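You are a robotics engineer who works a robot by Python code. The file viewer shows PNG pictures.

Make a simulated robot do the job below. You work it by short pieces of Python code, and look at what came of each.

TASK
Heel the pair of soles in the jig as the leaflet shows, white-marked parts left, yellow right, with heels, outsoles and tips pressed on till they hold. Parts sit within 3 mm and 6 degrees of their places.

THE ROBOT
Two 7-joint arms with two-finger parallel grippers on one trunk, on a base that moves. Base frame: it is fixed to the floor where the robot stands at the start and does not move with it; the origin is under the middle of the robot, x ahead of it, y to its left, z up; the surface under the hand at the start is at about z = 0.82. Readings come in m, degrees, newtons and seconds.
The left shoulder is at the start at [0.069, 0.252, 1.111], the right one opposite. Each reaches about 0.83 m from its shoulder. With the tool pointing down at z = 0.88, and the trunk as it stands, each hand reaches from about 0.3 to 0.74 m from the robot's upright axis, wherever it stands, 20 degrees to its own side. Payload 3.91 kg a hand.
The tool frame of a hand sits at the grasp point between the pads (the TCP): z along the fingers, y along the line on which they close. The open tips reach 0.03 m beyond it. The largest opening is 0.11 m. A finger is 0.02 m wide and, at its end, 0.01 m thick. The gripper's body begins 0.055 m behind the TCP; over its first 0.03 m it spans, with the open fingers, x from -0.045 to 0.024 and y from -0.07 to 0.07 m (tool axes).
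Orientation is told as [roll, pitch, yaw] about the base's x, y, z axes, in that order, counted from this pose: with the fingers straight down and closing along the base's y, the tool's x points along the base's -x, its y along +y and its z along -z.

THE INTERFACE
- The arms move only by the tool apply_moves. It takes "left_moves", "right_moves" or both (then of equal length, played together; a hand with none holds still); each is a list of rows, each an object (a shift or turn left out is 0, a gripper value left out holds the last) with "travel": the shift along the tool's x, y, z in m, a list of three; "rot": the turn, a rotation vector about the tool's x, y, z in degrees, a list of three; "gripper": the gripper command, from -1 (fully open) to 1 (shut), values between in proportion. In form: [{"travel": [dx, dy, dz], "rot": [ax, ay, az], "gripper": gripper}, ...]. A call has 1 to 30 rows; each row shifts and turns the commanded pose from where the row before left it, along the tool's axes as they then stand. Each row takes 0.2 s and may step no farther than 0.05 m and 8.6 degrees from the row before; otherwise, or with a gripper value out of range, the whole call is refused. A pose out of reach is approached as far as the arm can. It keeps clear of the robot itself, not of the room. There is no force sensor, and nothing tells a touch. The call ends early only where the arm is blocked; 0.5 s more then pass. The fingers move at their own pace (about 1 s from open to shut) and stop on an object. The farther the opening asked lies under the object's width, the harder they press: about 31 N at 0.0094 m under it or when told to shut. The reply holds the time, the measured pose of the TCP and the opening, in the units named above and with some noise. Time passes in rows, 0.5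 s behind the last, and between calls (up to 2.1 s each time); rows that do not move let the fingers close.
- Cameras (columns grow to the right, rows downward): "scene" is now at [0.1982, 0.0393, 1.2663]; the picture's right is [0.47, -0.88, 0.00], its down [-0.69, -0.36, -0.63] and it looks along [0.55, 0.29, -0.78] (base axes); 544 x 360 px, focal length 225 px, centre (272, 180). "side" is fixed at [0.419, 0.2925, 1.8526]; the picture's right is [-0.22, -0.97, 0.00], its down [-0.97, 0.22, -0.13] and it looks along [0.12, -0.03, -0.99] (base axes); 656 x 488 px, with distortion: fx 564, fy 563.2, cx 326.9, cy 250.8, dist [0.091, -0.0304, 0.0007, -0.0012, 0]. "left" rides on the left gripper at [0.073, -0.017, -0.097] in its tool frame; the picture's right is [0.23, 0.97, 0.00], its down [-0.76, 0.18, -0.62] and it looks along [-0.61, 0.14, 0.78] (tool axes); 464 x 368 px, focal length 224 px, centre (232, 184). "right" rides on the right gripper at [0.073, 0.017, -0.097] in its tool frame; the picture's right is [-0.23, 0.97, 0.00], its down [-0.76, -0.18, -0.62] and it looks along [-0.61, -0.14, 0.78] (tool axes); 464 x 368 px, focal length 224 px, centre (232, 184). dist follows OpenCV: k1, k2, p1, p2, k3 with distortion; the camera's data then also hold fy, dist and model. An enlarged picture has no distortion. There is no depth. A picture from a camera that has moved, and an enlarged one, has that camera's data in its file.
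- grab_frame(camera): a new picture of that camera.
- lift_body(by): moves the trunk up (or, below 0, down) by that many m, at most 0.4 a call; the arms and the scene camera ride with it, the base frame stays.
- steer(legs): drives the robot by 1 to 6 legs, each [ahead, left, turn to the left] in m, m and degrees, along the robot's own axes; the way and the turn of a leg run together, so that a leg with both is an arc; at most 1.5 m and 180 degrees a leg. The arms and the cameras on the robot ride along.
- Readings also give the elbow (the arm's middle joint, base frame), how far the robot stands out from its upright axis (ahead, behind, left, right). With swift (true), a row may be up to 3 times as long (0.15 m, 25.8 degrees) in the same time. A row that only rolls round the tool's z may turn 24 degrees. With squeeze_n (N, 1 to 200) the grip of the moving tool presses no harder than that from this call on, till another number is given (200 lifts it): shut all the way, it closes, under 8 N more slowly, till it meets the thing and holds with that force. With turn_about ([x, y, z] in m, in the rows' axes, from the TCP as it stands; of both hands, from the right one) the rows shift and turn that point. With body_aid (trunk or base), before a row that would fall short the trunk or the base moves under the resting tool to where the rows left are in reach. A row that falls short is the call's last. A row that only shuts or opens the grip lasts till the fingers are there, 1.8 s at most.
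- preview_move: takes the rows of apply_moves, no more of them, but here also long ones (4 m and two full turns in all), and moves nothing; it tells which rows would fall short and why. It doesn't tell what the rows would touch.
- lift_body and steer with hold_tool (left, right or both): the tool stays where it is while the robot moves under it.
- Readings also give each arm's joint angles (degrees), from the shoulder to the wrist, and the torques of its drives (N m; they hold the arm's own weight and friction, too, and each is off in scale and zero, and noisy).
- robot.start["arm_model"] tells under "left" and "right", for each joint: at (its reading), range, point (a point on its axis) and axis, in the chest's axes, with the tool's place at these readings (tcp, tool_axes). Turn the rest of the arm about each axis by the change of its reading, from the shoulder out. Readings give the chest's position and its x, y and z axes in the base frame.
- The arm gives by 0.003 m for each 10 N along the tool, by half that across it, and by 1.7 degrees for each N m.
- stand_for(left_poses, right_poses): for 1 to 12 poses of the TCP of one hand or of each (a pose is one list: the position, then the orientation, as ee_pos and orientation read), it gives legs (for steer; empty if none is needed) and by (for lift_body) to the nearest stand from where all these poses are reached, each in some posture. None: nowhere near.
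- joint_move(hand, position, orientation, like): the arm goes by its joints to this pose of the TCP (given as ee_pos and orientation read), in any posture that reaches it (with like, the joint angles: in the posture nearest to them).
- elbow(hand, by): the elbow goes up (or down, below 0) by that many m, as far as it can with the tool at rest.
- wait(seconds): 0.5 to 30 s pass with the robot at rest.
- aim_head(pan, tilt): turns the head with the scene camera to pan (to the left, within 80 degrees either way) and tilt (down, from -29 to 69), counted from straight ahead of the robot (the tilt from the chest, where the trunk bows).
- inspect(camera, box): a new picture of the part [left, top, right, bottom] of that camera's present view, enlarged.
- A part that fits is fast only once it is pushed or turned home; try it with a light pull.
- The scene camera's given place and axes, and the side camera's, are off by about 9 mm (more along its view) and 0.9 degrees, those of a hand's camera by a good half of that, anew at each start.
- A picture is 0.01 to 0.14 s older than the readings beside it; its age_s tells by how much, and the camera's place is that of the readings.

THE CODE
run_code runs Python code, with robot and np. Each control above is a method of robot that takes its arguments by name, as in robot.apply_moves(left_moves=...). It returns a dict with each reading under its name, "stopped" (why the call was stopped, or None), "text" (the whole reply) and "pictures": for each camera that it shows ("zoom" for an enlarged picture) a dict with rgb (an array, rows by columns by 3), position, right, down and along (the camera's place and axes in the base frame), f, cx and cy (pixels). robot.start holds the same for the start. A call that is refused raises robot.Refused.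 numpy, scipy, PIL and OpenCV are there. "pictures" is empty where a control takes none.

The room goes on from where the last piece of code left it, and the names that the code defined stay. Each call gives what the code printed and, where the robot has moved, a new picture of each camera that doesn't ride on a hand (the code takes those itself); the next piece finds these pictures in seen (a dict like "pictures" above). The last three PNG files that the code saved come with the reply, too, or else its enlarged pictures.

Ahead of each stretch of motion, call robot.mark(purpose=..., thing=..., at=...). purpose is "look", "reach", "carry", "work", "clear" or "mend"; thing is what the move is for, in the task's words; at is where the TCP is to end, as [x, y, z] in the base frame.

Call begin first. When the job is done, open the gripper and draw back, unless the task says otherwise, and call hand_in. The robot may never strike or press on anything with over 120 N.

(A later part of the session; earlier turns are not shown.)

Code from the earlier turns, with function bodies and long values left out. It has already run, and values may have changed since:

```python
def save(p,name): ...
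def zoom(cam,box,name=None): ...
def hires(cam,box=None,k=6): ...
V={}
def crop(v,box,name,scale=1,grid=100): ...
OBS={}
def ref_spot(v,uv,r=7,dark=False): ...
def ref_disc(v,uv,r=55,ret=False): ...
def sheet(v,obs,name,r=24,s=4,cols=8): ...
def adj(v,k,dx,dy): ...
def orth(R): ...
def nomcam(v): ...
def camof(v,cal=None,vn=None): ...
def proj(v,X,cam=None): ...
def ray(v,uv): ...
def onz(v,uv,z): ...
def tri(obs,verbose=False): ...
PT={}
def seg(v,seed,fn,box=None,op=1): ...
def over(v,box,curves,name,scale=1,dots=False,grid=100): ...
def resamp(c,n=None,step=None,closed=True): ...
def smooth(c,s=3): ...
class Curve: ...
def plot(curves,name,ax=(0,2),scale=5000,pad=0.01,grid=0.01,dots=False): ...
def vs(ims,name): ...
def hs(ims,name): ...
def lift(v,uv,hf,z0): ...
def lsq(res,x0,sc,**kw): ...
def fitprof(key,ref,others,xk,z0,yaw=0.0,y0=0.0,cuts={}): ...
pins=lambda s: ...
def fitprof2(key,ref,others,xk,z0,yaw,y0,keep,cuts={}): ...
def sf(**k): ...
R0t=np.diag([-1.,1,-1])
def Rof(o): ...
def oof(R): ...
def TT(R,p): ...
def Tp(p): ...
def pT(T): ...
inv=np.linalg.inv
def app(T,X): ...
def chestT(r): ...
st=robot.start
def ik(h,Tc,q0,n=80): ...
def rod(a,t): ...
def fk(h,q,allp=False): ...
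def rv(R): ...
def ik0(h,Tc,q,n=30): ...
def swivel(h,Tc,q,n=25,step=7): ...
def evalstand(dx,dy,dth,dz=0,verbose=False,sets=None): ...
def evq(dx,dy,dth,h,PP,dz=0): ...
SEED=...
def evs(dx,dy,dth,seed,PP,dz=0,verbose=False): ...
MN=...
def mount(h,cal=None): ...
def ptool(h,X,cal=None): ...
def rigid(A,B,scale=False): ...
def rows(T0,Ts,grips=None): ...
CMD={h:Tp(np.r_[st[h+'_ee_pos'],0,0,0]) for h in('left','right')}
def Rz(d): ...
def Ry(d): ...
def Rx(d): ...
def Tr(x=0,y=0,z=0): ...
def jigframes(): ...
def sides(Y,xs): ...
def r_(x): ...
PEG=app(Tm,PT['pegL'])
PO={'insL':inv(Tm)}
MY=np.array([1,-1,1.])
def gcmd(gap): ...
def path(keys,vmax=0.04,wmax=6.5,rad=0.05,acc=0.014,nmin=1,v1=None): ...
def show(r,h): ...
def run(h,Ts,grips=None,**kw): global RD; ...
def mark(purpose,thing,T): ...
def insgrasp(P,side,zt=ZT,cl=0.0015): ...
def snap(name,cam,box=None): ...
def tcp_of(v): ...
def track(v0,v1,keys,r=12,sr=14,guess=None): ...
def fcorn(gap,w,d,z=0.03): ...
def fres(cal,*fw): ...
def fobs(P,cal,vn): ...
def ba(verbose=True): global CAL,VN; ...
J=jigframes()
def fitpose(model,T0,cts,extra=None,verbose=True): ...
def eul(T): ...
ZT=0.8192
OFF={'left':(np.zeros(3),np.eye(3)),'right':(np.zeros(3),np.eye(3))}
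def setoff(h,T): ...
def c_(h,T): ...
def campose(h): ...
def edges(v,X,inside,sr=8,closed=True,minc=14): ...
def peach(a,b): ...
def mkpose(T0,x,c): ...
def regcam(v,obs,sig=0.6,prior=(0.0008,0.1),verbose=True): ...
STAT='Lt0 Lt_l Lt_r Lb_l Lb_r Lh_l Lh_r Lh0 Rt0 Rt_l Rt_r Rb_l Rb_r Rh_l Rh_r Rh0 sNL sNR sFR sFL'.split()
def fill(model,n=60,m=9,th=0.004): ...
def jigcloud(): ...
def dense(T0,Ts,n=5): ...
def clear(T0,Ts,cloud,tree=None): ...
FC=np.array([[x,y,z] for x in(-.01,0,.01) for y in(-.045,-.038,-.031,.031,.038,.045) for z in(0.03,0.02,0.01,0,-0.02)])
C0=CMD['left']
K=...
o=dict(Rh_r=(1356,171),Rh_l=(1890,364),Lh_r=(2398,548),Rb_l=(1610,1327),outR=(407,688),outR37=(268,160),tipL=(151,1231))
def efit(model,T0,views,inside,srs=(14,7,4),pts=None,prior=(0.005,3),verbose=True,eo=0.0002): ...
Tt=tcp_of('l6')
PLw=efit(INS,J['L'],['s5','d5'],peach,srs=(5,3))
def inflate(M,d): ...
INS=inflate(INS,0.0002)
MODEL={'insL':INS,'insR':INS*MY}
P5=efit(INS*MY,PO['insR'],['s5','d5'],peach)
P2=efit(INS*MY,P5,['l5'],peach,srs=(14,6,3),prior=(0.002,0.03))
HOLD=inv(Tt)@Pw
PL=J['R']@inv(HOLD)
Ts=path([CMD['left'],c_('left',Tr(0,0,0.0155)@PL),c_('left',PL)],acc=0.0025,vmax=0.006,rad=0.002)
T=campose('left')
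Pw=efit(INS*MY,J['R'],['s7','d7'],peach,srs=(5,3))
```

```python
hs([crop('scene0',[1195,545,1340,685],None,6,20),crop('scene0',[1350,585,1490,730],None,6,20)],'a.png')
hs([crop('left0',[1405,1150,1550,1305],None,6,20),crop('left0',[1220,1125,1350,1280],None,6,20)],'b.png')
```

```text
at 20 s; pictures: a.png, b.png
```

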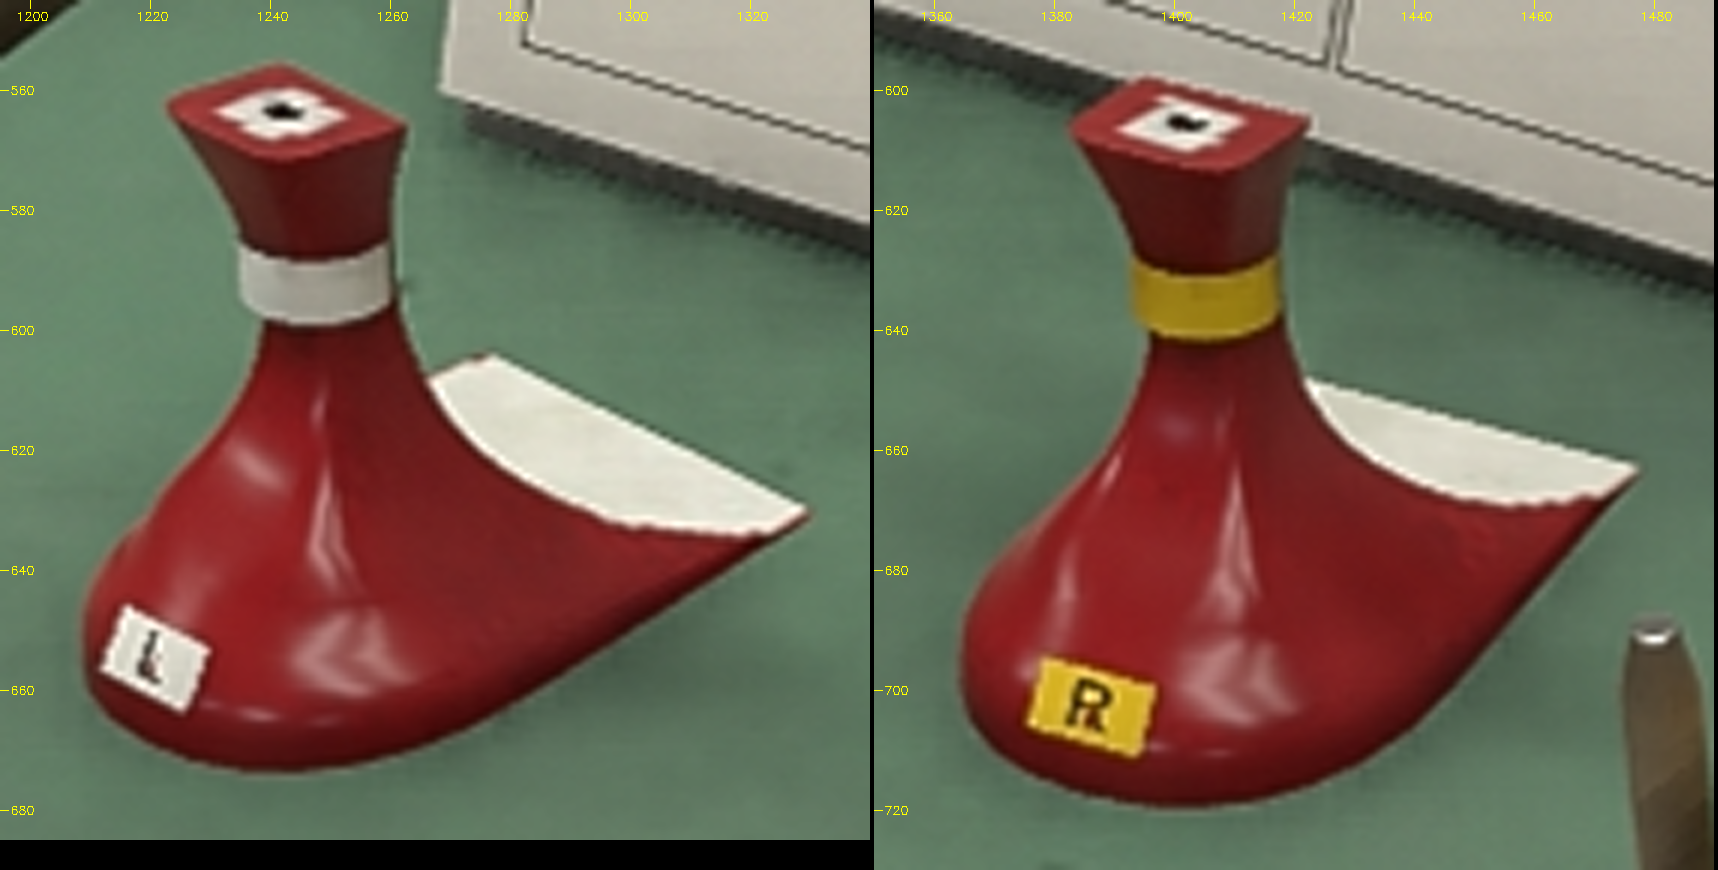

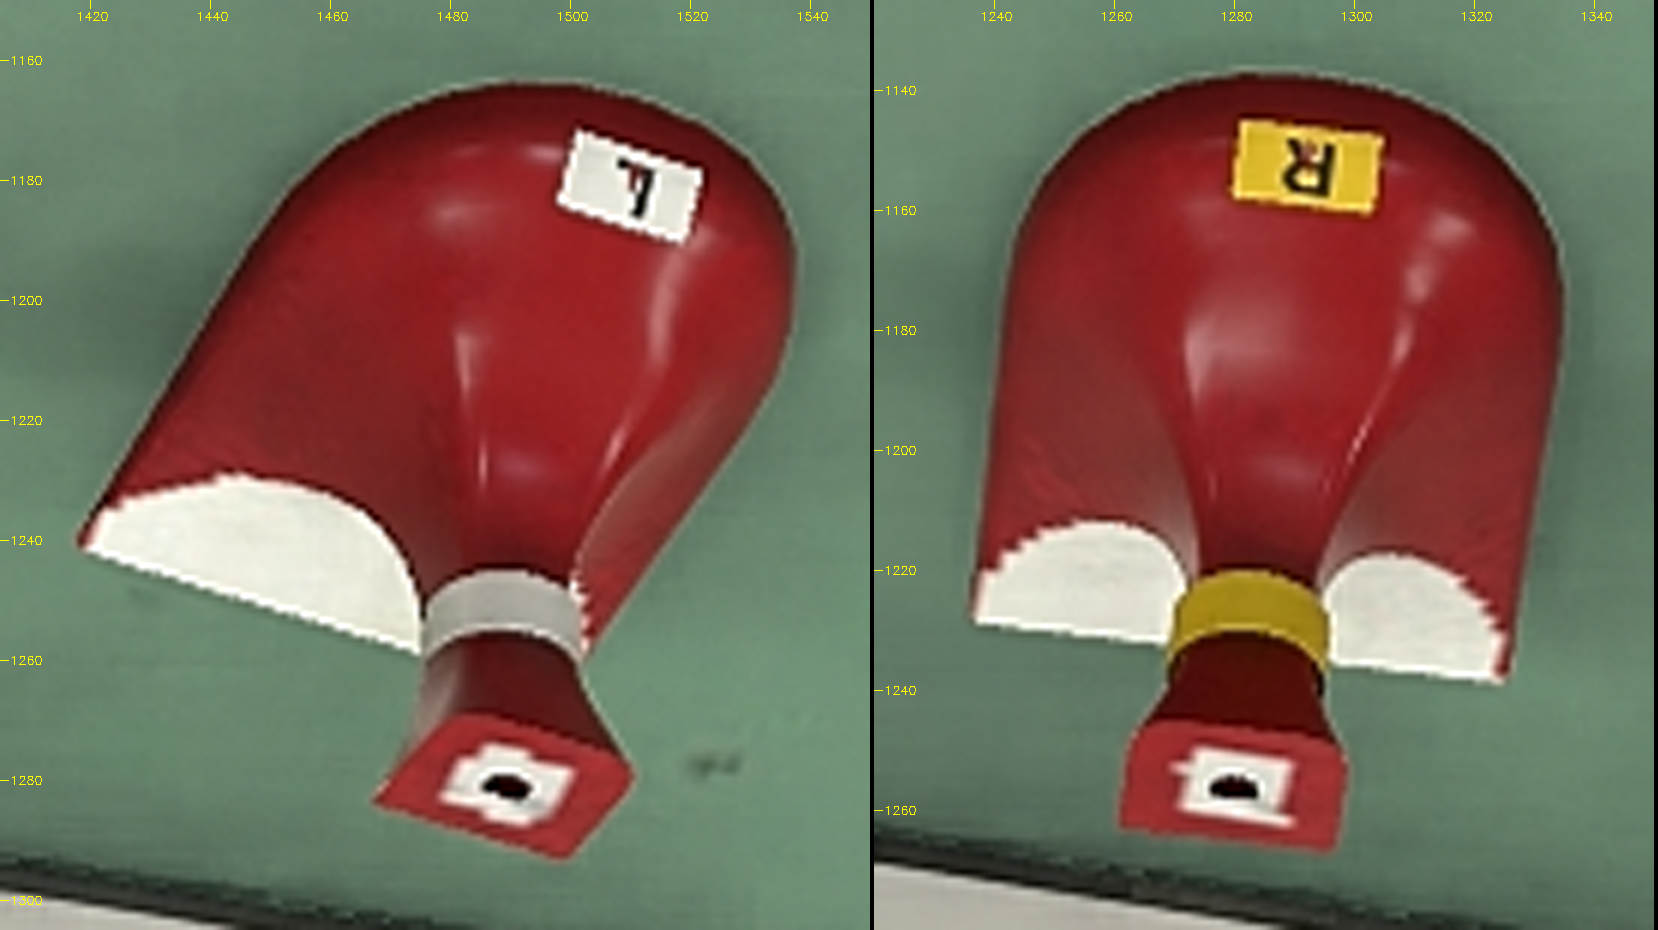

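```python
HO={'L':dict(bl=dict(side0=(931.5,1150.2),scene0=(1276.2,603.7)),br=dict(side0=(1074,1140.5),scene0=(1330.5,630.3),left0=(1417.7,1240.8)),
 tl=dict(side0=(933.7,1193),scene0=(1241.8,555.3),left0=(1500,1293.3)),tr=dict(side0=(989,1189.5),scene0=(1263.2,566),left0=(1467,1283.7)),
 UL=dict(side0=(982,1320.5),scene0=(1215.7,645.5),left0=(1519.3,1191)),UR=dict(side0=(1018,1318.5),scene0=(1230.3,653),left0=(1497.7,1183.7)),
 LL=dict(side0=(986.2,1336.7),scene0=(1211.3,656.5),left0=(1522.5,1178.7)),LR=dict(side0=(1022,1334),scene0=(1226.2,664.2),left0=(1501.2,1171.3))),
'R':dict(bl=dict(side0=(1208.5,1080.7),left0=(1325.8,1239)),br=dict(side0=(1344,1038.2),scene0=(1477.8,662.8),left0=(1236,1228.8)),
 tl=dict(side0=(1241.7,1106.2),scene0=(1394.3,597.3),left0=(1297.2,1267.2)),tr=dict(side0=(1294.7,1089.2),scene0=(1423.3,604.5),left0=(1260.5,1263)),
 UL=dict(side0=(1304.7,1229),scene0=(1378,694.2),left0=(1303.5,1160.7)),UR=dict(side0=(1339.2,1218.2),scene0=(1397.5,699.2),left0=(1279.5,1158)),
 LL=dict(side0=(1311.2,1244.5),scene0=(1375.2,705.8),left0=(1305.2,1147.5)),LR=dict(side0=(1345.5,1233.5),scene0=(1394.5,711.3),left0=(1281,1144.8)))}
HP={};HT={};HB={}
for s_ in 'LR':
    HP[s_]={k:tri(o,True) for k,o in HO[s_].items()}; HP[s_]['hole']=PT['hole'+s_]
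    P=HP[s_]; a=(P['bl']+P['br'])/2-(P['UL']+P['UR']+P['LL']+P['LR'])/4; b=P['bl']-P['br']
    print('yaw',np.degrees(np.arctan2(a[1],a[0])),np.degrees(np.arctan2(-b[0],b[1])))
    yaw=(np.arctan2(a[1],a[0])+np.arctan2(-b[0],b[1]))/2; o=(P['bl']+P['br'])/2; o[2]=ZT
    HT[s_]=TT(Rz(np.degrees(yaw)),o)
    for k in P: print(k,np.round(app(inv(HT[s_]),P[k])*1000,2))
    c=seg('side0',(1010,1290) if s_=='L' else (1320,1190),lambda r,g,b:(r>g+3),box=[900,1120,1110,1360] if s_=='L' else [1180,1020,1410,1270])
    HB[s_]=app(inv(HT[s_]),onz('side0',resamp(c,200),ZT+0.0005)); print(HB[s_].min(0),HB[s_].max(0))
i=np.argsort(INS[:,0]); m=(INS[:,0]<0.06); pf=np.polyfit(INS[m,0],INS[m,2],1); print(pf,np.degrees(np.arctan(pf[0])))
plot([HB['L'],HB['R']],'a.png',ax=(0,1),scale=12000,grid=0.005)
```

```text
[0.7259 0.5496 0.8198] {'side0': [0.0, -0.1], 'scene0': [-0.1, 0.0]}
[0.7186 0.5054 0.8201] {'side0': [-0.4, 0.3], 'scene0': [0.4, 0.2], 'left0': [-0.5, 0.2]}
[0.6991 0.5399 0.8661] {'side0': [-0.4, 0.3], 'scene0': [0.2, 0.1], 'left0': [-0.5, 0.1]}
[0.6964 0.5235 0.8661] {'side0': [-0.1, 0.1], 'scene0': [0.3, -0.2], 'left0': [0.0, -0.2]}
[0.6665 0.5422 0.8293] {'side0': [-0.3, 0.2], 'scene0': [0.3, -0.1], 'left0': [-0.3, -0.1]}
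[0.6647 0.5312 0.829 ] {'side0': [0.0, -0.1], 'scene0': [-0.2, 0.1], 'left0': [-0.1, 0.0]}
[0.6622 0.543  0.8248] {'side0': [-0.2, 0.2], 'scene0': [0.6, -0.4], 'left0': [-0.0, -0.3]}
[0.6607 0.5321 0.8242] {'side0': [-0.0, 0.0], 'scene0': [0.0, -0.1], 'left0': [-0.0, -0.1]}
yaw -9.307542141316787 -9.383169438343986
bl [ 0.01 22.38  0.59]
br [ -0.01 -22.38   0.87]
tl [-24.8    8.5   46.95]
tr [-24.76  -8.16  46.86]
UL [-57.4    5.47  10.1 ]
UR [-57.36  -5.69   9.83]
LL [-61.73   5.54   5.64]
LR [-61.42  -5.47   5.01]
hole [-31.77   0.13  48.35]
[-0.0631 -0.0228  0.0005] [0.0003 0.0231 0.0005]
[0.7279 0.4604 0.8201] {'side0': [-0.4, 0.1], 'left0': [-0.6, -0.2]}
[0.7317 0.4159 0.82  ] {'side0': [-0.2, 0.1], 'scene0': [0.3, -0.1], 'left0': [-0.1, -0.1]}
[0.7042 0.4445 0.8664] {'side0': [-0.3, 0.3], 'scene0': [0.5, -0.2], 'left0': [-0.3, -0.1]}
[0.7058 0.4278 0.8663] {'side0': [0.0, 0.1], 'scene0': [0.2, -0.0], 'left0': [0.1, 0.1]}
[0.6721 0.4391 0.8291] {'side0': [-0.2, 0.2], 'scene0': [0.3, -0.1], 'left0': [-0.2, -0.1]}
[0.6731 0.4279 0.8291] {'side0': [-0.0, -0.2], 'scene0': [-0.4, 0.1], 'left0': [-0.2, -0.1]}
[0.6679 0.4388 0.8246] {'side0': [-0.2, 0.2], 'scene0': [0.3, 0.0], 'left0': [-0.2, 0.1]}
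[0.669  0.4276 0.8243] {'side0': [0.0, -0.1], 'scene0': [-0.1, -0.1], 'left0': [-0.0, -0.1]}
yaw 4.6384256327018925 4.8465035756404005
bl [-0.04 22.33  0.87]
br [  0.04 -22.33   0.78]
tl [-25.03   8.49  47.24]
tr [-24.82  -8.28  47.07]
UL [-57.45   5.72   9.91]
UR [-57.36  -5.55   9.88]
LL [-61.64   5.76   5.36]
LR [-61.45  -5.5    5.11]
hole [-31.8    0.17  48.34]
[-0.0632 -0.0226  0.0005] [0.     0.023  0.0005]
[0.1954 0.0153] 11.054354451186775
at 20 s; pictures: a.png
```

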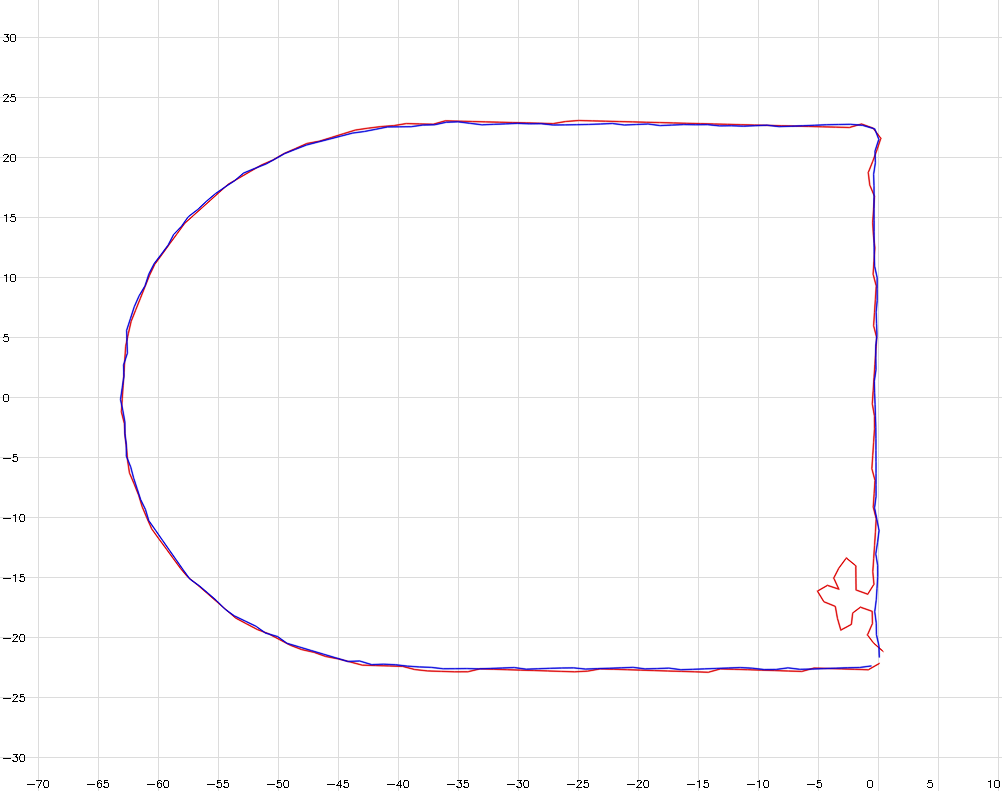

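```python
for qq in ([129.6,14.3,-73.1,82.8,-81.7,110.5,-108.5],[129.6,14.3,-73.1,82.8,98.3,-110.5,71.5],[129.6,14.3,-73.1,82.8,81.7,-110.5,108.5],[129.6,14.3,-73.1,82.8,81.7,110.5,108.5]):
    print(qq,pT(chestT(st)@fk('left',np.array(qq))))
SEED['l2']=('left',[125,30,-93,110,90,-87,80])
B_=[[0.692,0.533,0.882,0,0,-9.3],[0.698,0.4355,0.882,0,0,4.7],[0.692,0.533,0.94,0,0,-9.3],[0.424,0.288,0.918,0,-11,0.8],[0.425,0.178,0.918,0,-11,0.8],[0.425,0.178,0.96,0,-11,0.8]]
C_=[[0.457,0.037,0.85,0,-20,4],[0.457,-0.066,0.85,0,-20,-3],[0.475,0.178,0.90,0,-32,4],[0.474,0.288,0.90,0,-32,-3],[0.474,0.288,0.96,0,-32,-3],[0.57,0.29,0.936,0,-10,1]]
D_=[[0.706,0.016,0.88,0,0,1],[0.706,-0.044,0.88,0,0,1],[0.427,0.288,0.934,0,0,1],[0.428,0.178,0.934,0,0,1]]
for b in [(0.04,0.15,0),(0.04,0.2,0),(0.07,0.2,0),(0.07,0.15,0),(0.07,0.1,0),(0.07,0.05,0),(0.04,0.1,0),(0.02,0.2,0),(0.04,0.25,0)]:
    print(b,evs(*b,'l2',B_),evs(*b,'r',C_),evs(*b,'r',D_))
evs(0.04,0.19,0,'l2',B_,verbose=True)
```

```text
[129.6, 14.3, -73.1, 82.8, -81.7, 110.5, -108.5] [ 0.5105  0.044   1.102   0.092  -0.0245 -0.0236]
[129.6, 14.3, -73.1, 82.8, 98.3, -110.5, 71.5] [ 0.5105  0.044   1.102   0.0805 -0.0265 -0.0275]
[129.6, 14.3, -73.1, 82.8, 81.7, -110.5, 108.5] [  0.5578   0.0625   1.109   -5.7597 -14.5176  43.5461]
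[129.6, 14.3, -73.1, 82.8, 81.7, 110.5, 108.5] [  0.4234   0.143    1.4287 143.9566 -27.2768   8.9595]
(0.04, 0.15, 0) [36 36 30  9 21 21] [14  8 27 12 12 10] [27 24 14 32]
(0.04, 0.2, 0) [36 36 30 14 28 29] [10  8 19 20 19 20] [25 20 22 29]
(0.07, 0.2, 0) [37 37 31  8 24 24] [ 5  2 15 18 18 21] [31 27 22 23]
(0.07, 0.15, 0) [37 37 30  3 16 16] [ 8  3 22 11 11 12] [34 31 13 31]
(0.07, 0.1, 0) [36 37 30  0 10 10] [14  5 20  3  2  2] [32 34  5 24]
(0.07, 0.05, 0) [36 37 29 -1  4  5] [ 20   9  14  -6  -7 -13] [25 34 -5 15]
(0.04, 0.1, 0) [35 36 29  6 15 15] [19 10 23  4  3 -2] [27 27  5 24]
(0.02, 0.2, 0) [35 35 29 17 31 32] [14 12 23 21 20 18] [18 14 23 32]
(0.04, 0.25, 0) [36 36 31 19 24 25] [ 8  9 13 27 26 28] [21 15 30 23]
l2 [0.692, 0.533, 0.882, 0, 0, -9.3] [ 124.   35. -108.   57.  102.  -79.   11.] 36.1
l2 [0.698, 0.4355, 0.882, 0, 0, 4.7] [ 123.   26. -108.   58.  102.  -79.   35.] 36.2
l2 [0.692, 0.533, 0.94, 0, 0, -9.3] [ 129.   36. -107.   58.  103.  -85.   11.] 30.2
l2 [0.424, 0.288, 0.918, 0, -11, 0.8] [124.  32. -97. 132.  80. -86. 101.] 12.5
l2 [0.425, 0.178, 0.918, 0, -11, 0.8] [124.  12. -96. 117.  82. -87. 107.] 26.6
l2 [0.425, 0.178, 0.96, 0, -11, 0.8] [ 138.   11. -101.  117.   93.  -78.  106.] 27.0
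at 20 s; pictures: none, as the robot has not moved
```

```python
def leafpts():
    return [tri({'side0':(828,1077),'scene0':(1269,561)},True),tri({'side0':(2123,770),'scene0':(1947,770)},True)]
leafpts()
V['leafS']=hires('side',[40,0,149,81]); crop('leafS',[250,150,700,450],'a.png',1.5,50)
Cn=Tr(0.02,0.2,0)@chestT(RD)
q0=np.array(RD['left_joint angles'])
Tup=Tr(0.02,0.2,0)@Tp([0.47,0.20,1.0,0,-6,2])
qa,e,_=ik0('left',inv(Cn)@Tup,q0); print(np.round(qa),e)
for tgt in([0.60,0.55,1.02,0,0,-9],[0.66,0.535,1.0,0,0,-9]):
  m,qb,allq=swivel('left',inv(Cn)@Tp(tgt),[124,35,-108,57,102,-79,11]); print(np.round(qb),m)
  for t in np.linspace(0,1,9):
    E,p,a=fk('left',qa+(qb-qa)*t,True); print(np.round(pT(Cn@E),2),np.round(app(Cn,p[3]),2))
```

```text
[0.755  0.5758 0.8242] {'side0': [-0.1, 0.2], 'scene0': [0.3, -0.1]}
[0.76   0.1559 0.8244] {'side0': [0.2, -0.2], 'scene0': [-0.4, 0.0]}
[-29. 136.  65. 116. 104. -77.  68.] 3.5719832781802465e-06
[ 145.   47. -114.   80.  108.  -89.   20.] 24.874509463991785
[ 0.49  0.4   1.    0.   -6.    2.  ] [0.31 0.66 1.24]
[  0.51   0.55   1.04   3.03 -11.21  17.98] [0.23 0.71 1.27]
[  0.48   0.67   1.05  -1.96 -10.97  32.  ] [0.15 0.75 1.24]
[  0.45   0.73   1.02 -10.19  -5.3   39.22] [0.11 0.78 1.18]
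[  0.45   0.72   0.96 -18.36   1.8   36.98] [0.12 0.78 1.12]
[  0.49   0.67   0.92 -24.18   5.81  26.67] [0.16 0.78 1.08]
[  0.53   0.6    0.92 -24.29   5.29  12.6 ] [0.23 0.75 1.08]
[  0.57   0.55   0.95 -16.05   2.49  -0.55] [0.29 0.72 1.12]
[ 0.6   0.55  1.02 -0.   -0.   -9.  ] [0.32 0.67 1.21]
[ 139.   36. -114.   61.  110.  -87.   13.] 27.71872545791554
[ 0.49  0.4   1.    0.   -6.    2.  ] [0.31 0.66 1.24]
[  0.51   0.56   1.04   1.37 -10.76  20.29] [0.23 0.72 1.26]
[ 0.49  0.69  1.04 -4.93 -9.27 35.74] [0.15 0.76 1.23]
[  0.46   0.76   0.99 -13.62  -1.91  43.19] [0.12 0.78 1.16]
[  0.47   0.74   0.92 -21.85   6.56  40.24] [0.13 0.78 1.09]
[  0.51   0.68   0.87 -27.75  11.05  28.75] [0.19 0.76 1.05]
[  0.57   0.6    0.87 -27.59   9.85  13.74] [0.27 0.73 1.05]
[  0.62   0.54   0.91 -18.22   5.25   0.14] [0.33 0.68 1.1 ]
[ 0.66  0.53  1.   -0.   -0.   -9.  ] [0.36 0.62 1.19]
at 20 s; pictures: a.png
```

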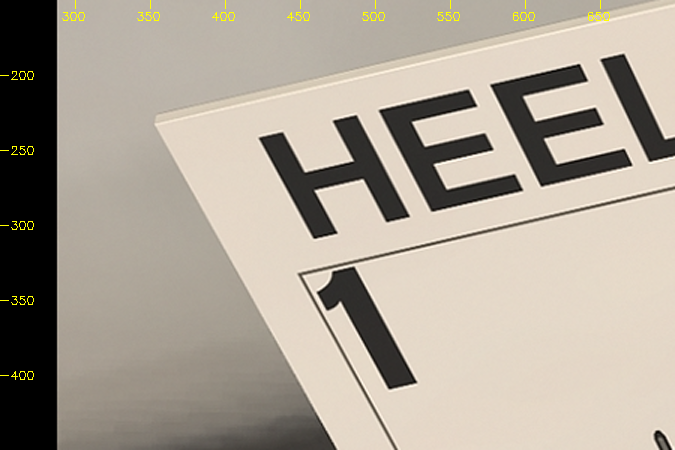

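```python
Cn=chestT(RD)
t_,d_=ray('leafS',(353,233)); a=np.array([0.755,0.5758,0.8242]); n=np.array([-0.012,1,0]); X=t_+d_*((a-t_)@n)/(d_@n); print('leaflet top',X)
for up in ([0.465,0.23,1.0,0,-6,2],):
  qa,e,_=ik0('left',inv(Cn)@Tp(up),q0); print(np.round(qa),e)
  for tgt in([0.52,0.535,1.02,0,0,-9],[0.48,0.535,1.02,0,0,-9]):
    m,qb,allq=swivel('left',inv(Cn)@Tp(tgt),[124,55,-108,90,102,-79,11]); print(np.round(qb),m)
    for t in np.linspace(0,1,9):
        E,p,a=fk('left',qa+(qb-qa)*t,True); print(np.round(pT(Cn@E),2),np.round(app(Cn,p[3]),2))
```

```text
leaflet top [0.9047 0.5776 1.0843]
[-27. 131.  63. 117. 104. -77.  65.] 4.975201734622167e-06
[ 147.   67. -113.   76.  100.  -96.   -2.] 19.34834566934937
[ 0.46  0.23  1.    0.   -6.    2.  ] [0.28 0.48 1.23]
[  0.48   0.36   1.04   5.45 -11.17  13.01] [0.2  0.52 1.26]
[  0.46   0.48   1.06   4.07 -12.6   23.27] [0.13 0.55 1.25]
[  0.42   0.56   1.05  -1.27 -10.06  29.48] [0.08 0.57 1.21]
[ 0.41  0.58  1.   -7.58 -5.63 29.13] [0.07 0.58 1.16]
[  0.42   0.57   0.96 -12.54  -2.16  22.3 ] [0.1  0.58 1.12]
[  0.46   0.55   0.95 -13.78  -0.96  11.36] [0.14 0.58 1.1 ]
[ 0.5   0.53  0.96 -9.54 -0.89 -0.28] [0.19 0.56 1.12]
[ 0.52  0.53  1.02 -0.   -0.   -9.  ] [0.21 0.55 1.17]
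[ 150.   74. -113.   86.   98.  -98.    2.] 16.732860529469505
[ 0.46  0.23  1.    0.   -6.    2.  ] [0.28 0.48 1.23]
[  0.48   0.36   1.05   6.78 -11.36  11.51] [0.2  0.52 1.27]
[  0.45   0.47   1.07   6.83 -13.29  20.86] [0.13 0.54 1.26]
[  0.41   0.54   1.06   2.51 -11.47  26.99] [0.08 0.56 1.22]
[ 0.39  0.58  1.03 -3.32 -7.54 27.34] [0.06 0.58 1.18]
[ 0.4   0.57  0.99 -8.28 -4.04 21.52] [0.07 0.58 1.13]
[  0.43   0.55   0.97 -10.19  -2.32  11.41] [0.11 0.58 1.11]
[ 0.46  0.53  0.98 -7.41 -1.58  0.1 ] [0.15 0.58 1.12]
[ 0.48  0.53  1.02 -0.   -0.   -9.  ] [0.18 0.56 1.16]
at 20 s; pictures: none, as the robot has not moved
```

```python
C0=CMD['left']; UP=Tp([0.465,0.21,1.0,0,-6,2])
mark('clear','yellow-marked insole',UP)
r=run('left',[C0],[gcmd(0.062)])
Ts=path([C0,C0@Tr(0,0,-0.06),UP],acc=0.012,rad=0.03); print(clear(C0,Ts,FC))
r=run('left',Ts,[None]*(len(Ts)-1)+[gcmd(0.05)])
mark('reach','white-marked heel',Tp([0.692,0.533,0.882,0,0,-9.3]))
try:
    r=robot.joint_move(hand='left',position=[0.49,0.535,1.02],orientation=[0,0,-9.3],like=[147,70,-113,84,99,-95,0]); RD=r; print(r['text'])
    CMD['left']=Tp([0.49,0.535,1.02,0,0,-9.3])
except robot.Refused as e: print('refused',e)
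```

```text
t 20.5 stopped None | cmd [  0.4861   0.1797   0.894   -0.6692 -12.1773   4.0836] | meas-cmd mm [ 0.5  0.3 -1. ] [-0.23 -0.02  0.02] gap 0.062
  q [-40.2, 140.8, 59.1, 117.2, 84.0, -64.5, 81.7] tq [16.94, 2.13, 6.05, -2.41, 0.02, 0.01, 0.0] chest [0.0519, -0.0012, 1.1197]
[13.9 14.5 27.5 50.8 69.8 83.2]
t 22.2 stopped None | cmd [ 0.465  0.21   1.     0.    -6.     2.   ] | meas-cmd mm [ 0.   0.4 -0.1] [-0.4 -0.2  0.3] gap 0.0498
  q [-28.0, 133.9, 64.5, 117.1, 104.0, -76.9, 67.6] tq [15.32, 5.1, 5.81, -4.05, 0.04, -0.05, -0.04] chest [0.0522, 0.0003, 1.117]
time_s: 29.4
left_ee_pos: [0.4903, 0.5345, 1.0192]
left_orientation: [0.1, 0.1, -9.4]
left_finger_gap: 0.0498
left_joint angles: [130.2, 73.1, -87.6, 83.6, 91.9, -103.6, 1.5]
left_joint torques: [12.8, -3.63, 6.61, -0.33, 0.08, 0.0, 0.05]
left_elbow: [0.1898, 0.5634, 1.1383]
right_ee_pos: [0.5098, -0.0452, 1.1008]
right_orientation: [-0.1, 0.0, 0.0]
right_finger_gap: 0.11
right_joint angles: [129.5, 14.4, -73.1, 82.8, -81.7, 110.4, -108.6]
right_joint torques: [18.59, -0.15, 7.27, -1.26, 0.11, 0.29, -0.15]
right_elbow: [0.3942, -0.3098, 1.1819]
trunk travel left (down, up): [-0.375, 0.139]
robot x, y, heading: [0.0064, 0.0019, -0.1]
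stands out: [0.557, 0.299, 0.622, 0.38]
chest position: [0.0506, -0.0003, 1.1208]
chest axes: [[0.8755, 0.0, -0.4832], [0.0, 1.0, 0.0001], [0.4832, -0.0001, 0.8755]]
head pan, tilt: [27.9, 51.1]
at 29 s; pictures: scene, side
```

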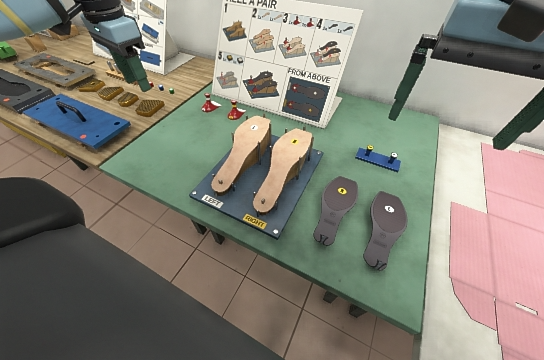

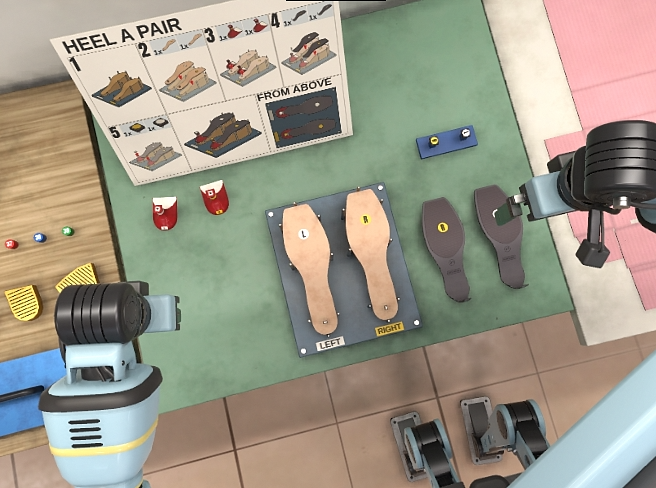

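```python
snap('s8','scene',[170,80,440,290]); snap('d8','side',[240,120,480,370]); snap('l8','left',[0,0,400,240])
regcam('s8',track('scene0','s8',STAT+['tipL','tipR','outR','outL','holeL','holeR']))
for s_ in 'LR':
    PO['ins'+s_]=efit(MODEL['ins'+s_],J[s_],['s8','d8'],peach,srs=(5,3)); print(s_,eul(inv(J[s_])@PO['ins'+s_]))
pg={s_:app(PO['ins'+s_],PEG*(1 if s_=='L' else MY)) for s_ in 'LR'}
vs([sheet(v,{s_:proj(v,pg[s_]) for s_ in 'LR'},None,r=30,s=8,cols=2) for v in('s8','d8')],'a.png')
over('l8',[0,0,2400,1440],[np.array([PT[k] for k in STAT]),np.array([HP[s_][k] for s_ in 'LR' for k in HP[s_]])],'b.png',0.7,dots=True,grid=200)
```

```text
s8 [0.1976 0.0391 1.2672] [ 0.5549  0.2935 -0.7785]
d8 [0.419  0.2925 1.8526] [ 0.1235 -0.0284 -0.9919]
l8 tcp by camera pose [ 0.4898  0.5341  1.0207 -0.1251  0.1615 -9.3856]
reg s8 19 rms 0.13 [ 0.26 -0.18 -0.08] [0.01 0.01 0.01]
efit {'s8': 295, 'd8': 300} med 0.15 d [-0.04 -0.21 -0.6 ] [-0.14  0.07 -0.06] eo [0.19 0.01]
L [-0.0001 -0.0002 -0.0005 -0.1379  0.0707 -0.0577]
efit {'s8': 295, 'd8': 300} med 0.18 d [-0.91 -0.27 -0.78] [-0.07 -0.04 -0.05] eo [0.2  0.09]
R [-0.0009 -0.0002 -0.0009 -0.0683 -0.0398 -0.0451]
at 29 s; pictures: a.png, b.png
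```

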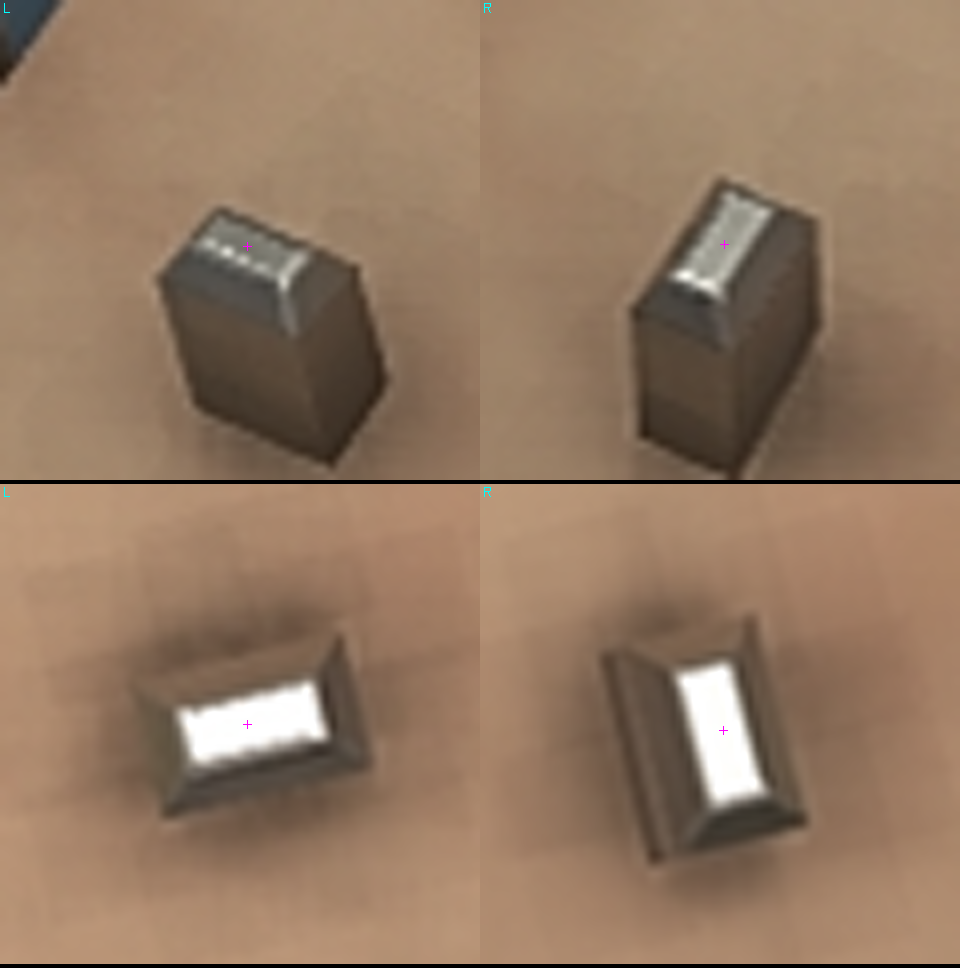

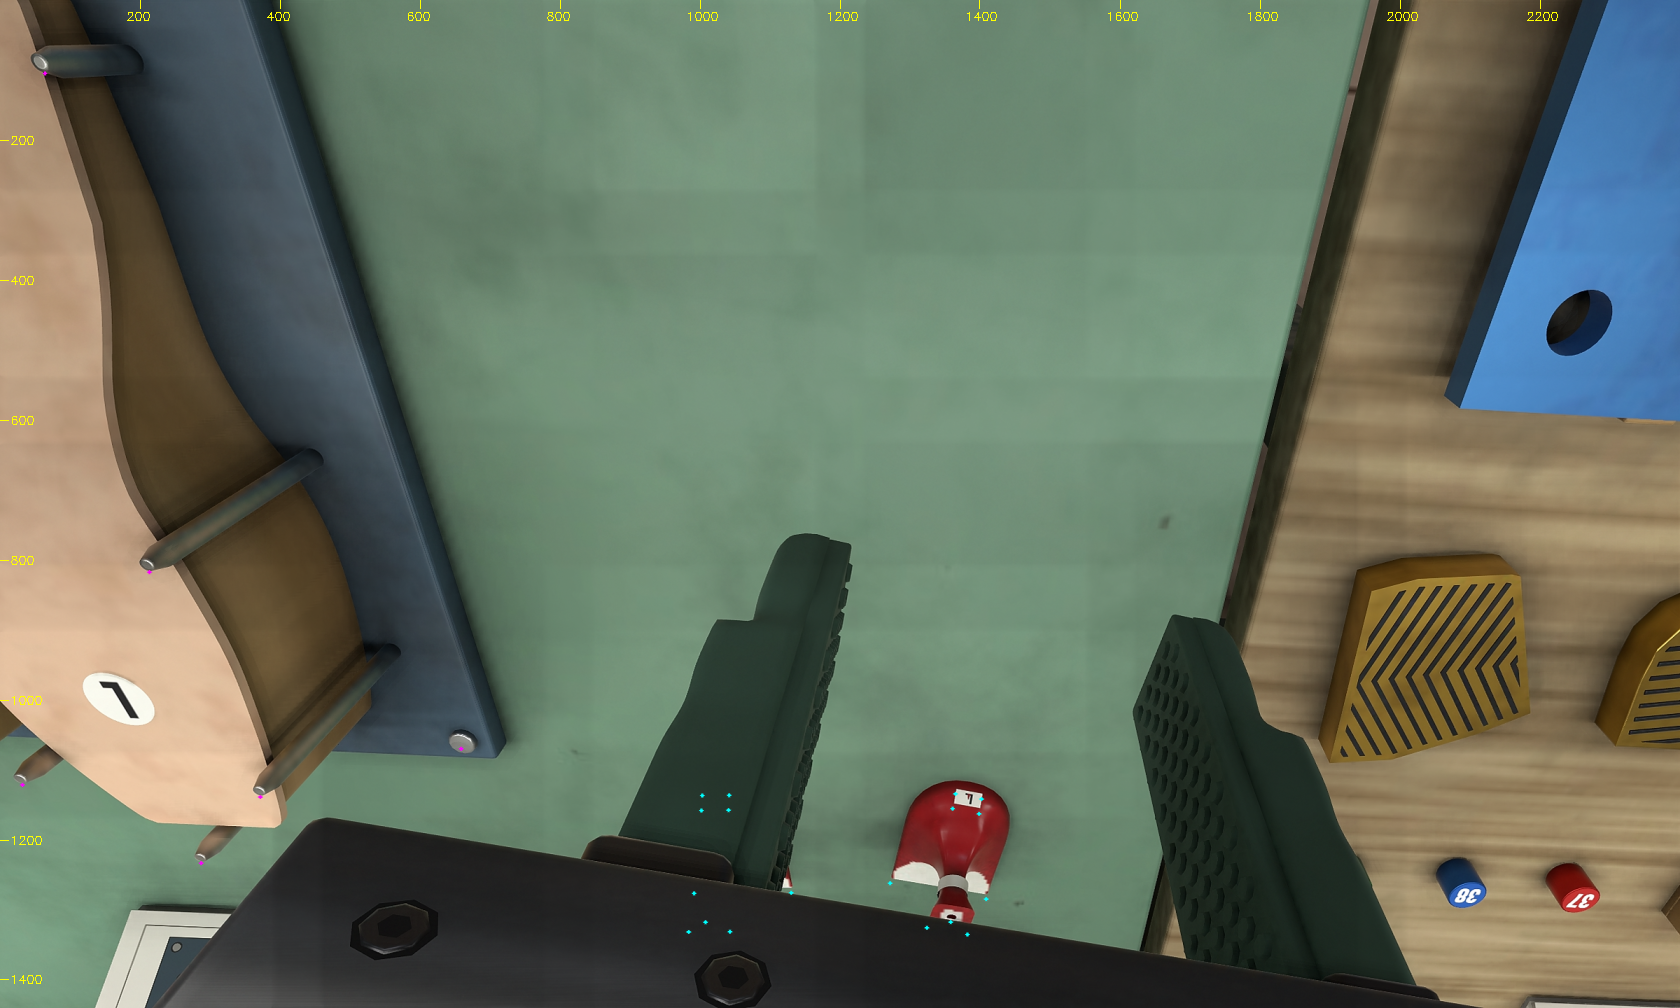

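```python
PEG=np.array([0.0246,0.0001,0.0311])
mark('reach','white-marked heel',Tp([0.692,0.533,0.882,0,0,-9.3]))
r=robot.steer(legs=[[0.02,0.2,0.0]],hold_tool='both'); RD=r; print(r['text'])
print(pT(campose('left')),pT(campose('right')))
```

```text
time_s: 34.1
left_ee_pos: [0.4893, 0.5343, 1.0201]
left_orientation: [0.0, 0.1, -9.4]
left_finger_gap: 0.0498
left_joint angles: [129.8, 62.9, -86.3, 108.8, 99.3, -101.0, 37.7]
left_joint torques: [14.07, -2.67, 6.33, -1.5, 0.07, 0.02, 0.0]
left_elbow: [0.2619, 0.7341, 1.1465]
right_ee_pos: [0.5097, -0.0455, 1.1003]
right_orientation: [-0.1, 0.0, 0.0]
right_finger_gap: 0.11
right_joint angles: [126.2, 44.4, -68.1, 99.8, -79.4, 115.4, -121.2]
right_joint torques: [16.73, -1.37, 7.13, -1.04, 0.09, 0.27, -0.05]
right_elbow: [0.341, -0.2666, 1.1519]
trunk travel left (down, up): [-0.375, 0.139]
robot x, y, heading: [0.0163, 0.2009, 0.0]
stands out: [0.541, 0.3, 0.604, 0.541]
chest position: [0.071, 0.1987, 1.1199]
chest axes: [[0.875, -0.0001, -0.4841], [0.0, 1.0, -0.0003], [0.4841, 0.0003, 0.875]]
head pan, tilt: [27.9, 51.1]
[ 0.491   0.5339  1.0205 -0.1475  0.0676 -9.3332] [ 0.5099 -0.0455  1.1019 -0.0502  0.0373  0.0373]
at 34 s; pictures: scene, side
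```

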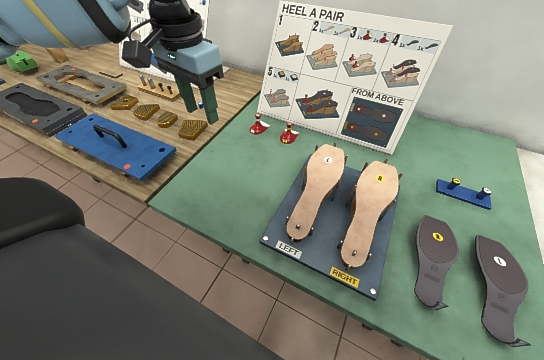

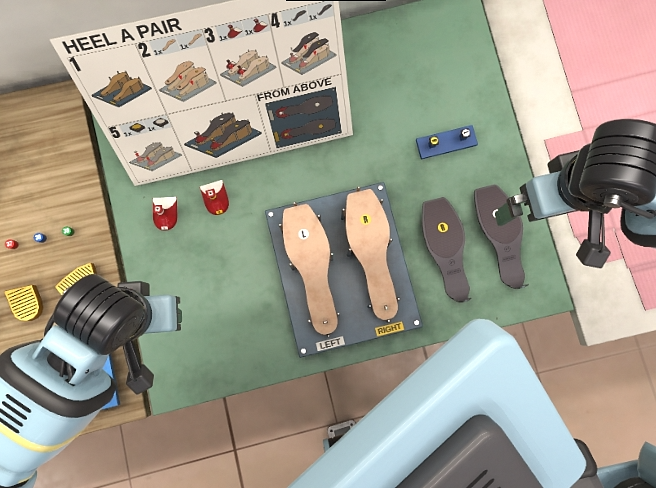

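```python
snap('s9','scene',[230,100,544,360])
o={k:proj('s9',PT[k]) for k in STAT+['tipL','tipR','outR','outL','outR37','outL37','holeL','holeR']}
sheet('s9',o,'a.png',r=24,s=4,cols=8)
HM={k:np.mean([app(inv(HT[s_]),HP[s_][k]) for s_ in 'LR'],0) for k in HP['L']}
for a,b in(('bl','br'),('tl','tr'),('UL','UR'),('LL','LR')):
    m=(HM[a]+HM[b]*MY)/2; HM[a]=m; HM[b]=m*MY
HM['hole'][1]=0
SEAT=TT(Ry(-11.05),[0.0658,0,0.0153+0.1954*0.0658])@Tr(0,0,-0.0003)   # heel's table frame in the insole frame
print({k:np.round(app(SEAT,HM[k])*1000,1).tolist() for k in HM},app(SEAT,[-0.0631,0,0.0003]))
HG=TT(R0t,[-0.0333,0,0.0483-0.016+0.03])
CMD['left']=Tp([0.4897,0.5342,1.0201,0,0,-9.35]); OFF['left']=(np.zeros(3),np.eye(3))
GL,GR=HT['L']@HG,HT['R']@HG; PLL,PLR=PO['insL']@SEAT@HG,PO['insR']@SEAT@HG
for T in(GL,GR,PLL,PLR): print(pT(T))
up=lambda T,z:Tr(0,0,z)@T
Ts=[up(GL,0.06),GL,up(GL,0.12),up(PLL,0.08),PLL,up(PLL,0.08),up(GR,0.12),GR,up(GR,0.12),up(PLR,0.08),PLR]
print(robot.preview_move(left_moves=rows(CMD['left'],Ts))['text'])
```

```text
s9 [0.2176 0.2389 1.2663] [ 0.5547  0.2932 -0.7787]
{'bl': [65.7, 22.4, 28.6], 'br': [65.7, -22.4, 28.6], 'tl': [32.4, 8.4, 69.3], 'tr': [32.4, -8.4, 69.3], 'UL': [7.6, 5.6, 26.6], 'UR': [7.6, -5.6, 26.6], 'LL': [4.4, 5.6, 21.2], 'LR': [4.4, -5.6, 21.2], 'hole': [25.4, 0.0, 69.2]} [0.0039 0.     0.0161]
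[ 0.6893  0.5329  0.8815  0.      0.     -9.3454]
[0.6966 0.4354 0.8815 0.     0.     4.7425]
[  0.4231   0.2877   0.9166  -0.1405 -10.9793   0.7213]
[  0.4236   0.1775   0.9162  -0.0696 -11.0898   0.7203]
every row is in reach
at 34 s; pictures: scene, side, a.png
```

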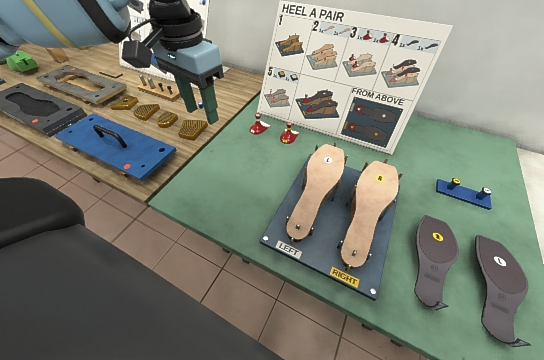

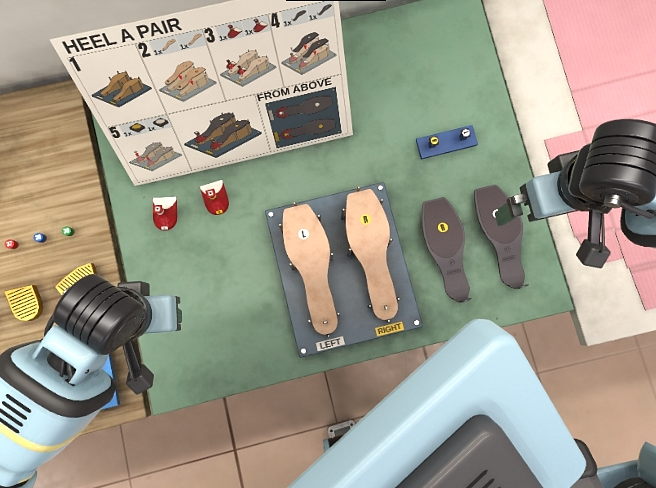

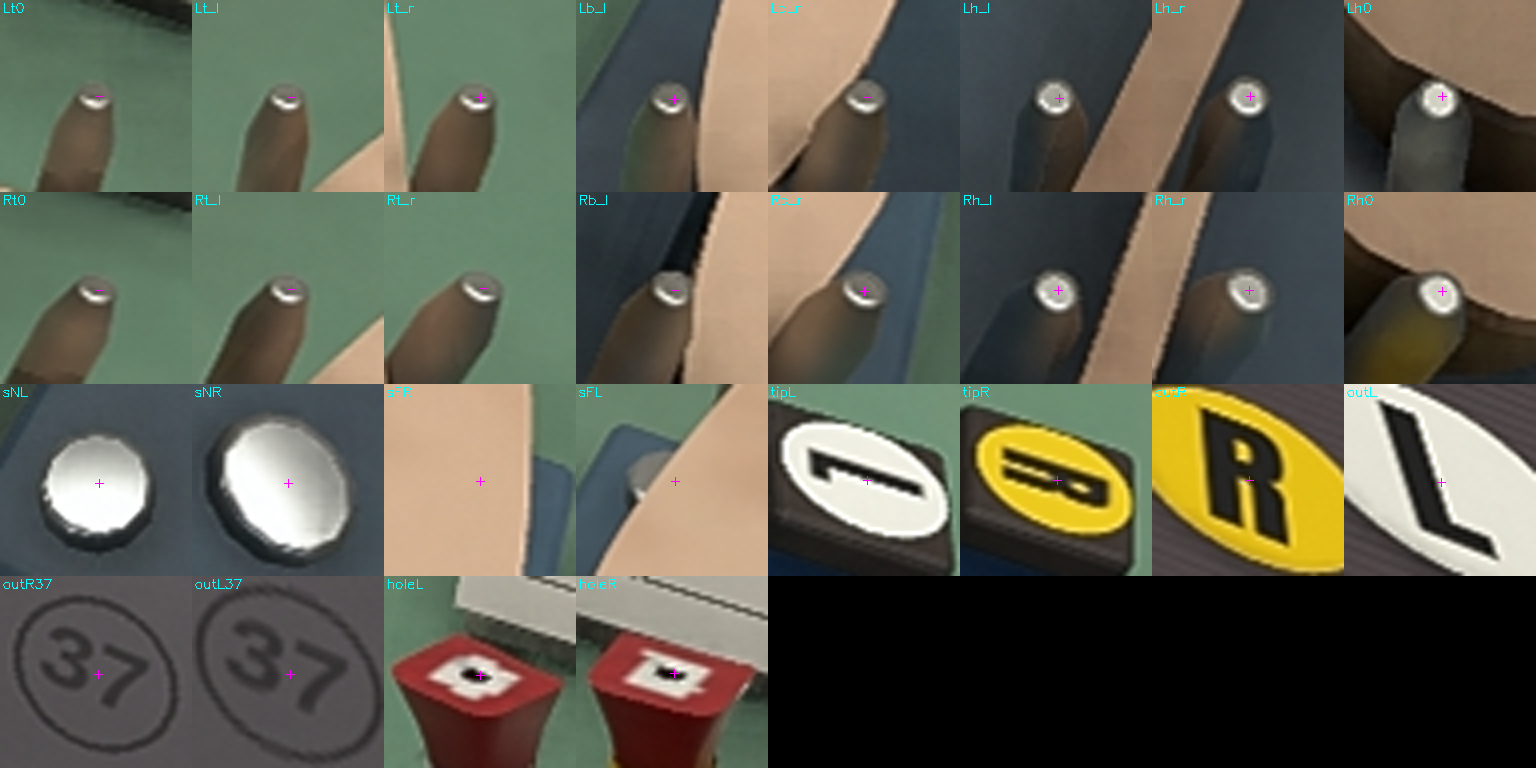

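```python
d={'Lt0':(-1.1,-.2),'Lt_l':(-.9,-.1),'Lt_r':(-.9,0),'Lb_l':(-1,0),'Lb_r':(-.5,-.2),'Lh_l':(-1,-.1),'Lh_r':(-.5,0),'Lh0':(-.7,.7),'Rt0':(-.7,0),'Rt_l':(-.6,0),'Rt_r':(-.5,-.3),'Rb_l':(-.7,-.2),'Rb_r':(0,-.3),'Rh_l':(-.5,0),'Rh_r':(-.3,0),'Rh0':(-.5,.5),'sNL':(-.7,.3),'sNR':(-.3,.5),'tipL':(-.6,-.3),'tipR':(-.8,-.2),'outR37':(-.4,0),'outL37':(0,0),'holeL':(-1.3,0),'holeR':(-1,0)}
OBS['s9']={k:tuple(o[k]+d[k]) for k in d}; regcam('s9',OBS['s9'])
PRE=up(GL,0.026)
Ts=path([CMD['left'],up(PRE,0.05),PRE],acc=0.011,v1=0.007,rad=0.06); print(len(Ts))
mark('reach','white-marked heel',GL)
r=run('left',Ts,[gcmd(0.038)]+[None]*(len(Ts)-1))
snap('l10','left',[0,40,400,240]); snap('s10','scene',[215,80,400,300])
regcam('s10',track('s9','s10',list(OBS['s9'])))
HK=list(HM); HX=np.array([HM[k] for k in HK])
over('l10',[400,240,2000,1440],[app(HT['L'],HX),app(HT['R'],HX),np.array([PT[k] for k in STAT])],'a.png',1,dots=True,grid=100)
over('s10',[1380,560,1860,920],[app(HT['L'],HX),app(tcp_of('l10'),fcorn(0.038,*PT['fw']))],'b.png',2.5,dots=True)
```

```text
reg s9 24 rms 0.16 [ 0.13  0.03 -0.4 ] [-0.01 -0.03 -0.04]
11
t 36.5 stopped None | cmd [ 0.6893  0.5329  0.9075  0.      0.     -9.3454] | meas-cmd mm [ 0.1 -0.6 -0.5] [ 0.    0.1  -0.15] gap 0.0381
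  q [118.0, 31.4, -90.9, 49.4, 90.4, -88.5, 8.7] tq [23.15, 0.98, 5.13, -0.04, 0.0, 0.02, 0.09] chest [0.0712, 0.1984, 1.1195]
l10 tcp by camera pose [ 0.6894  0.5314  0.9058 -0.0819  0.224  -9.4347]
s10 [0.218  0.2386 1.2659] [ 0.5546  0.2934 -0.7787]
reg s10 19 rms 0.17 [-0.22  0.18 -0.47] [ 0.01 -0.04 -0.02]
at 37 s; pictures: scene, side, a.png, b.png
```

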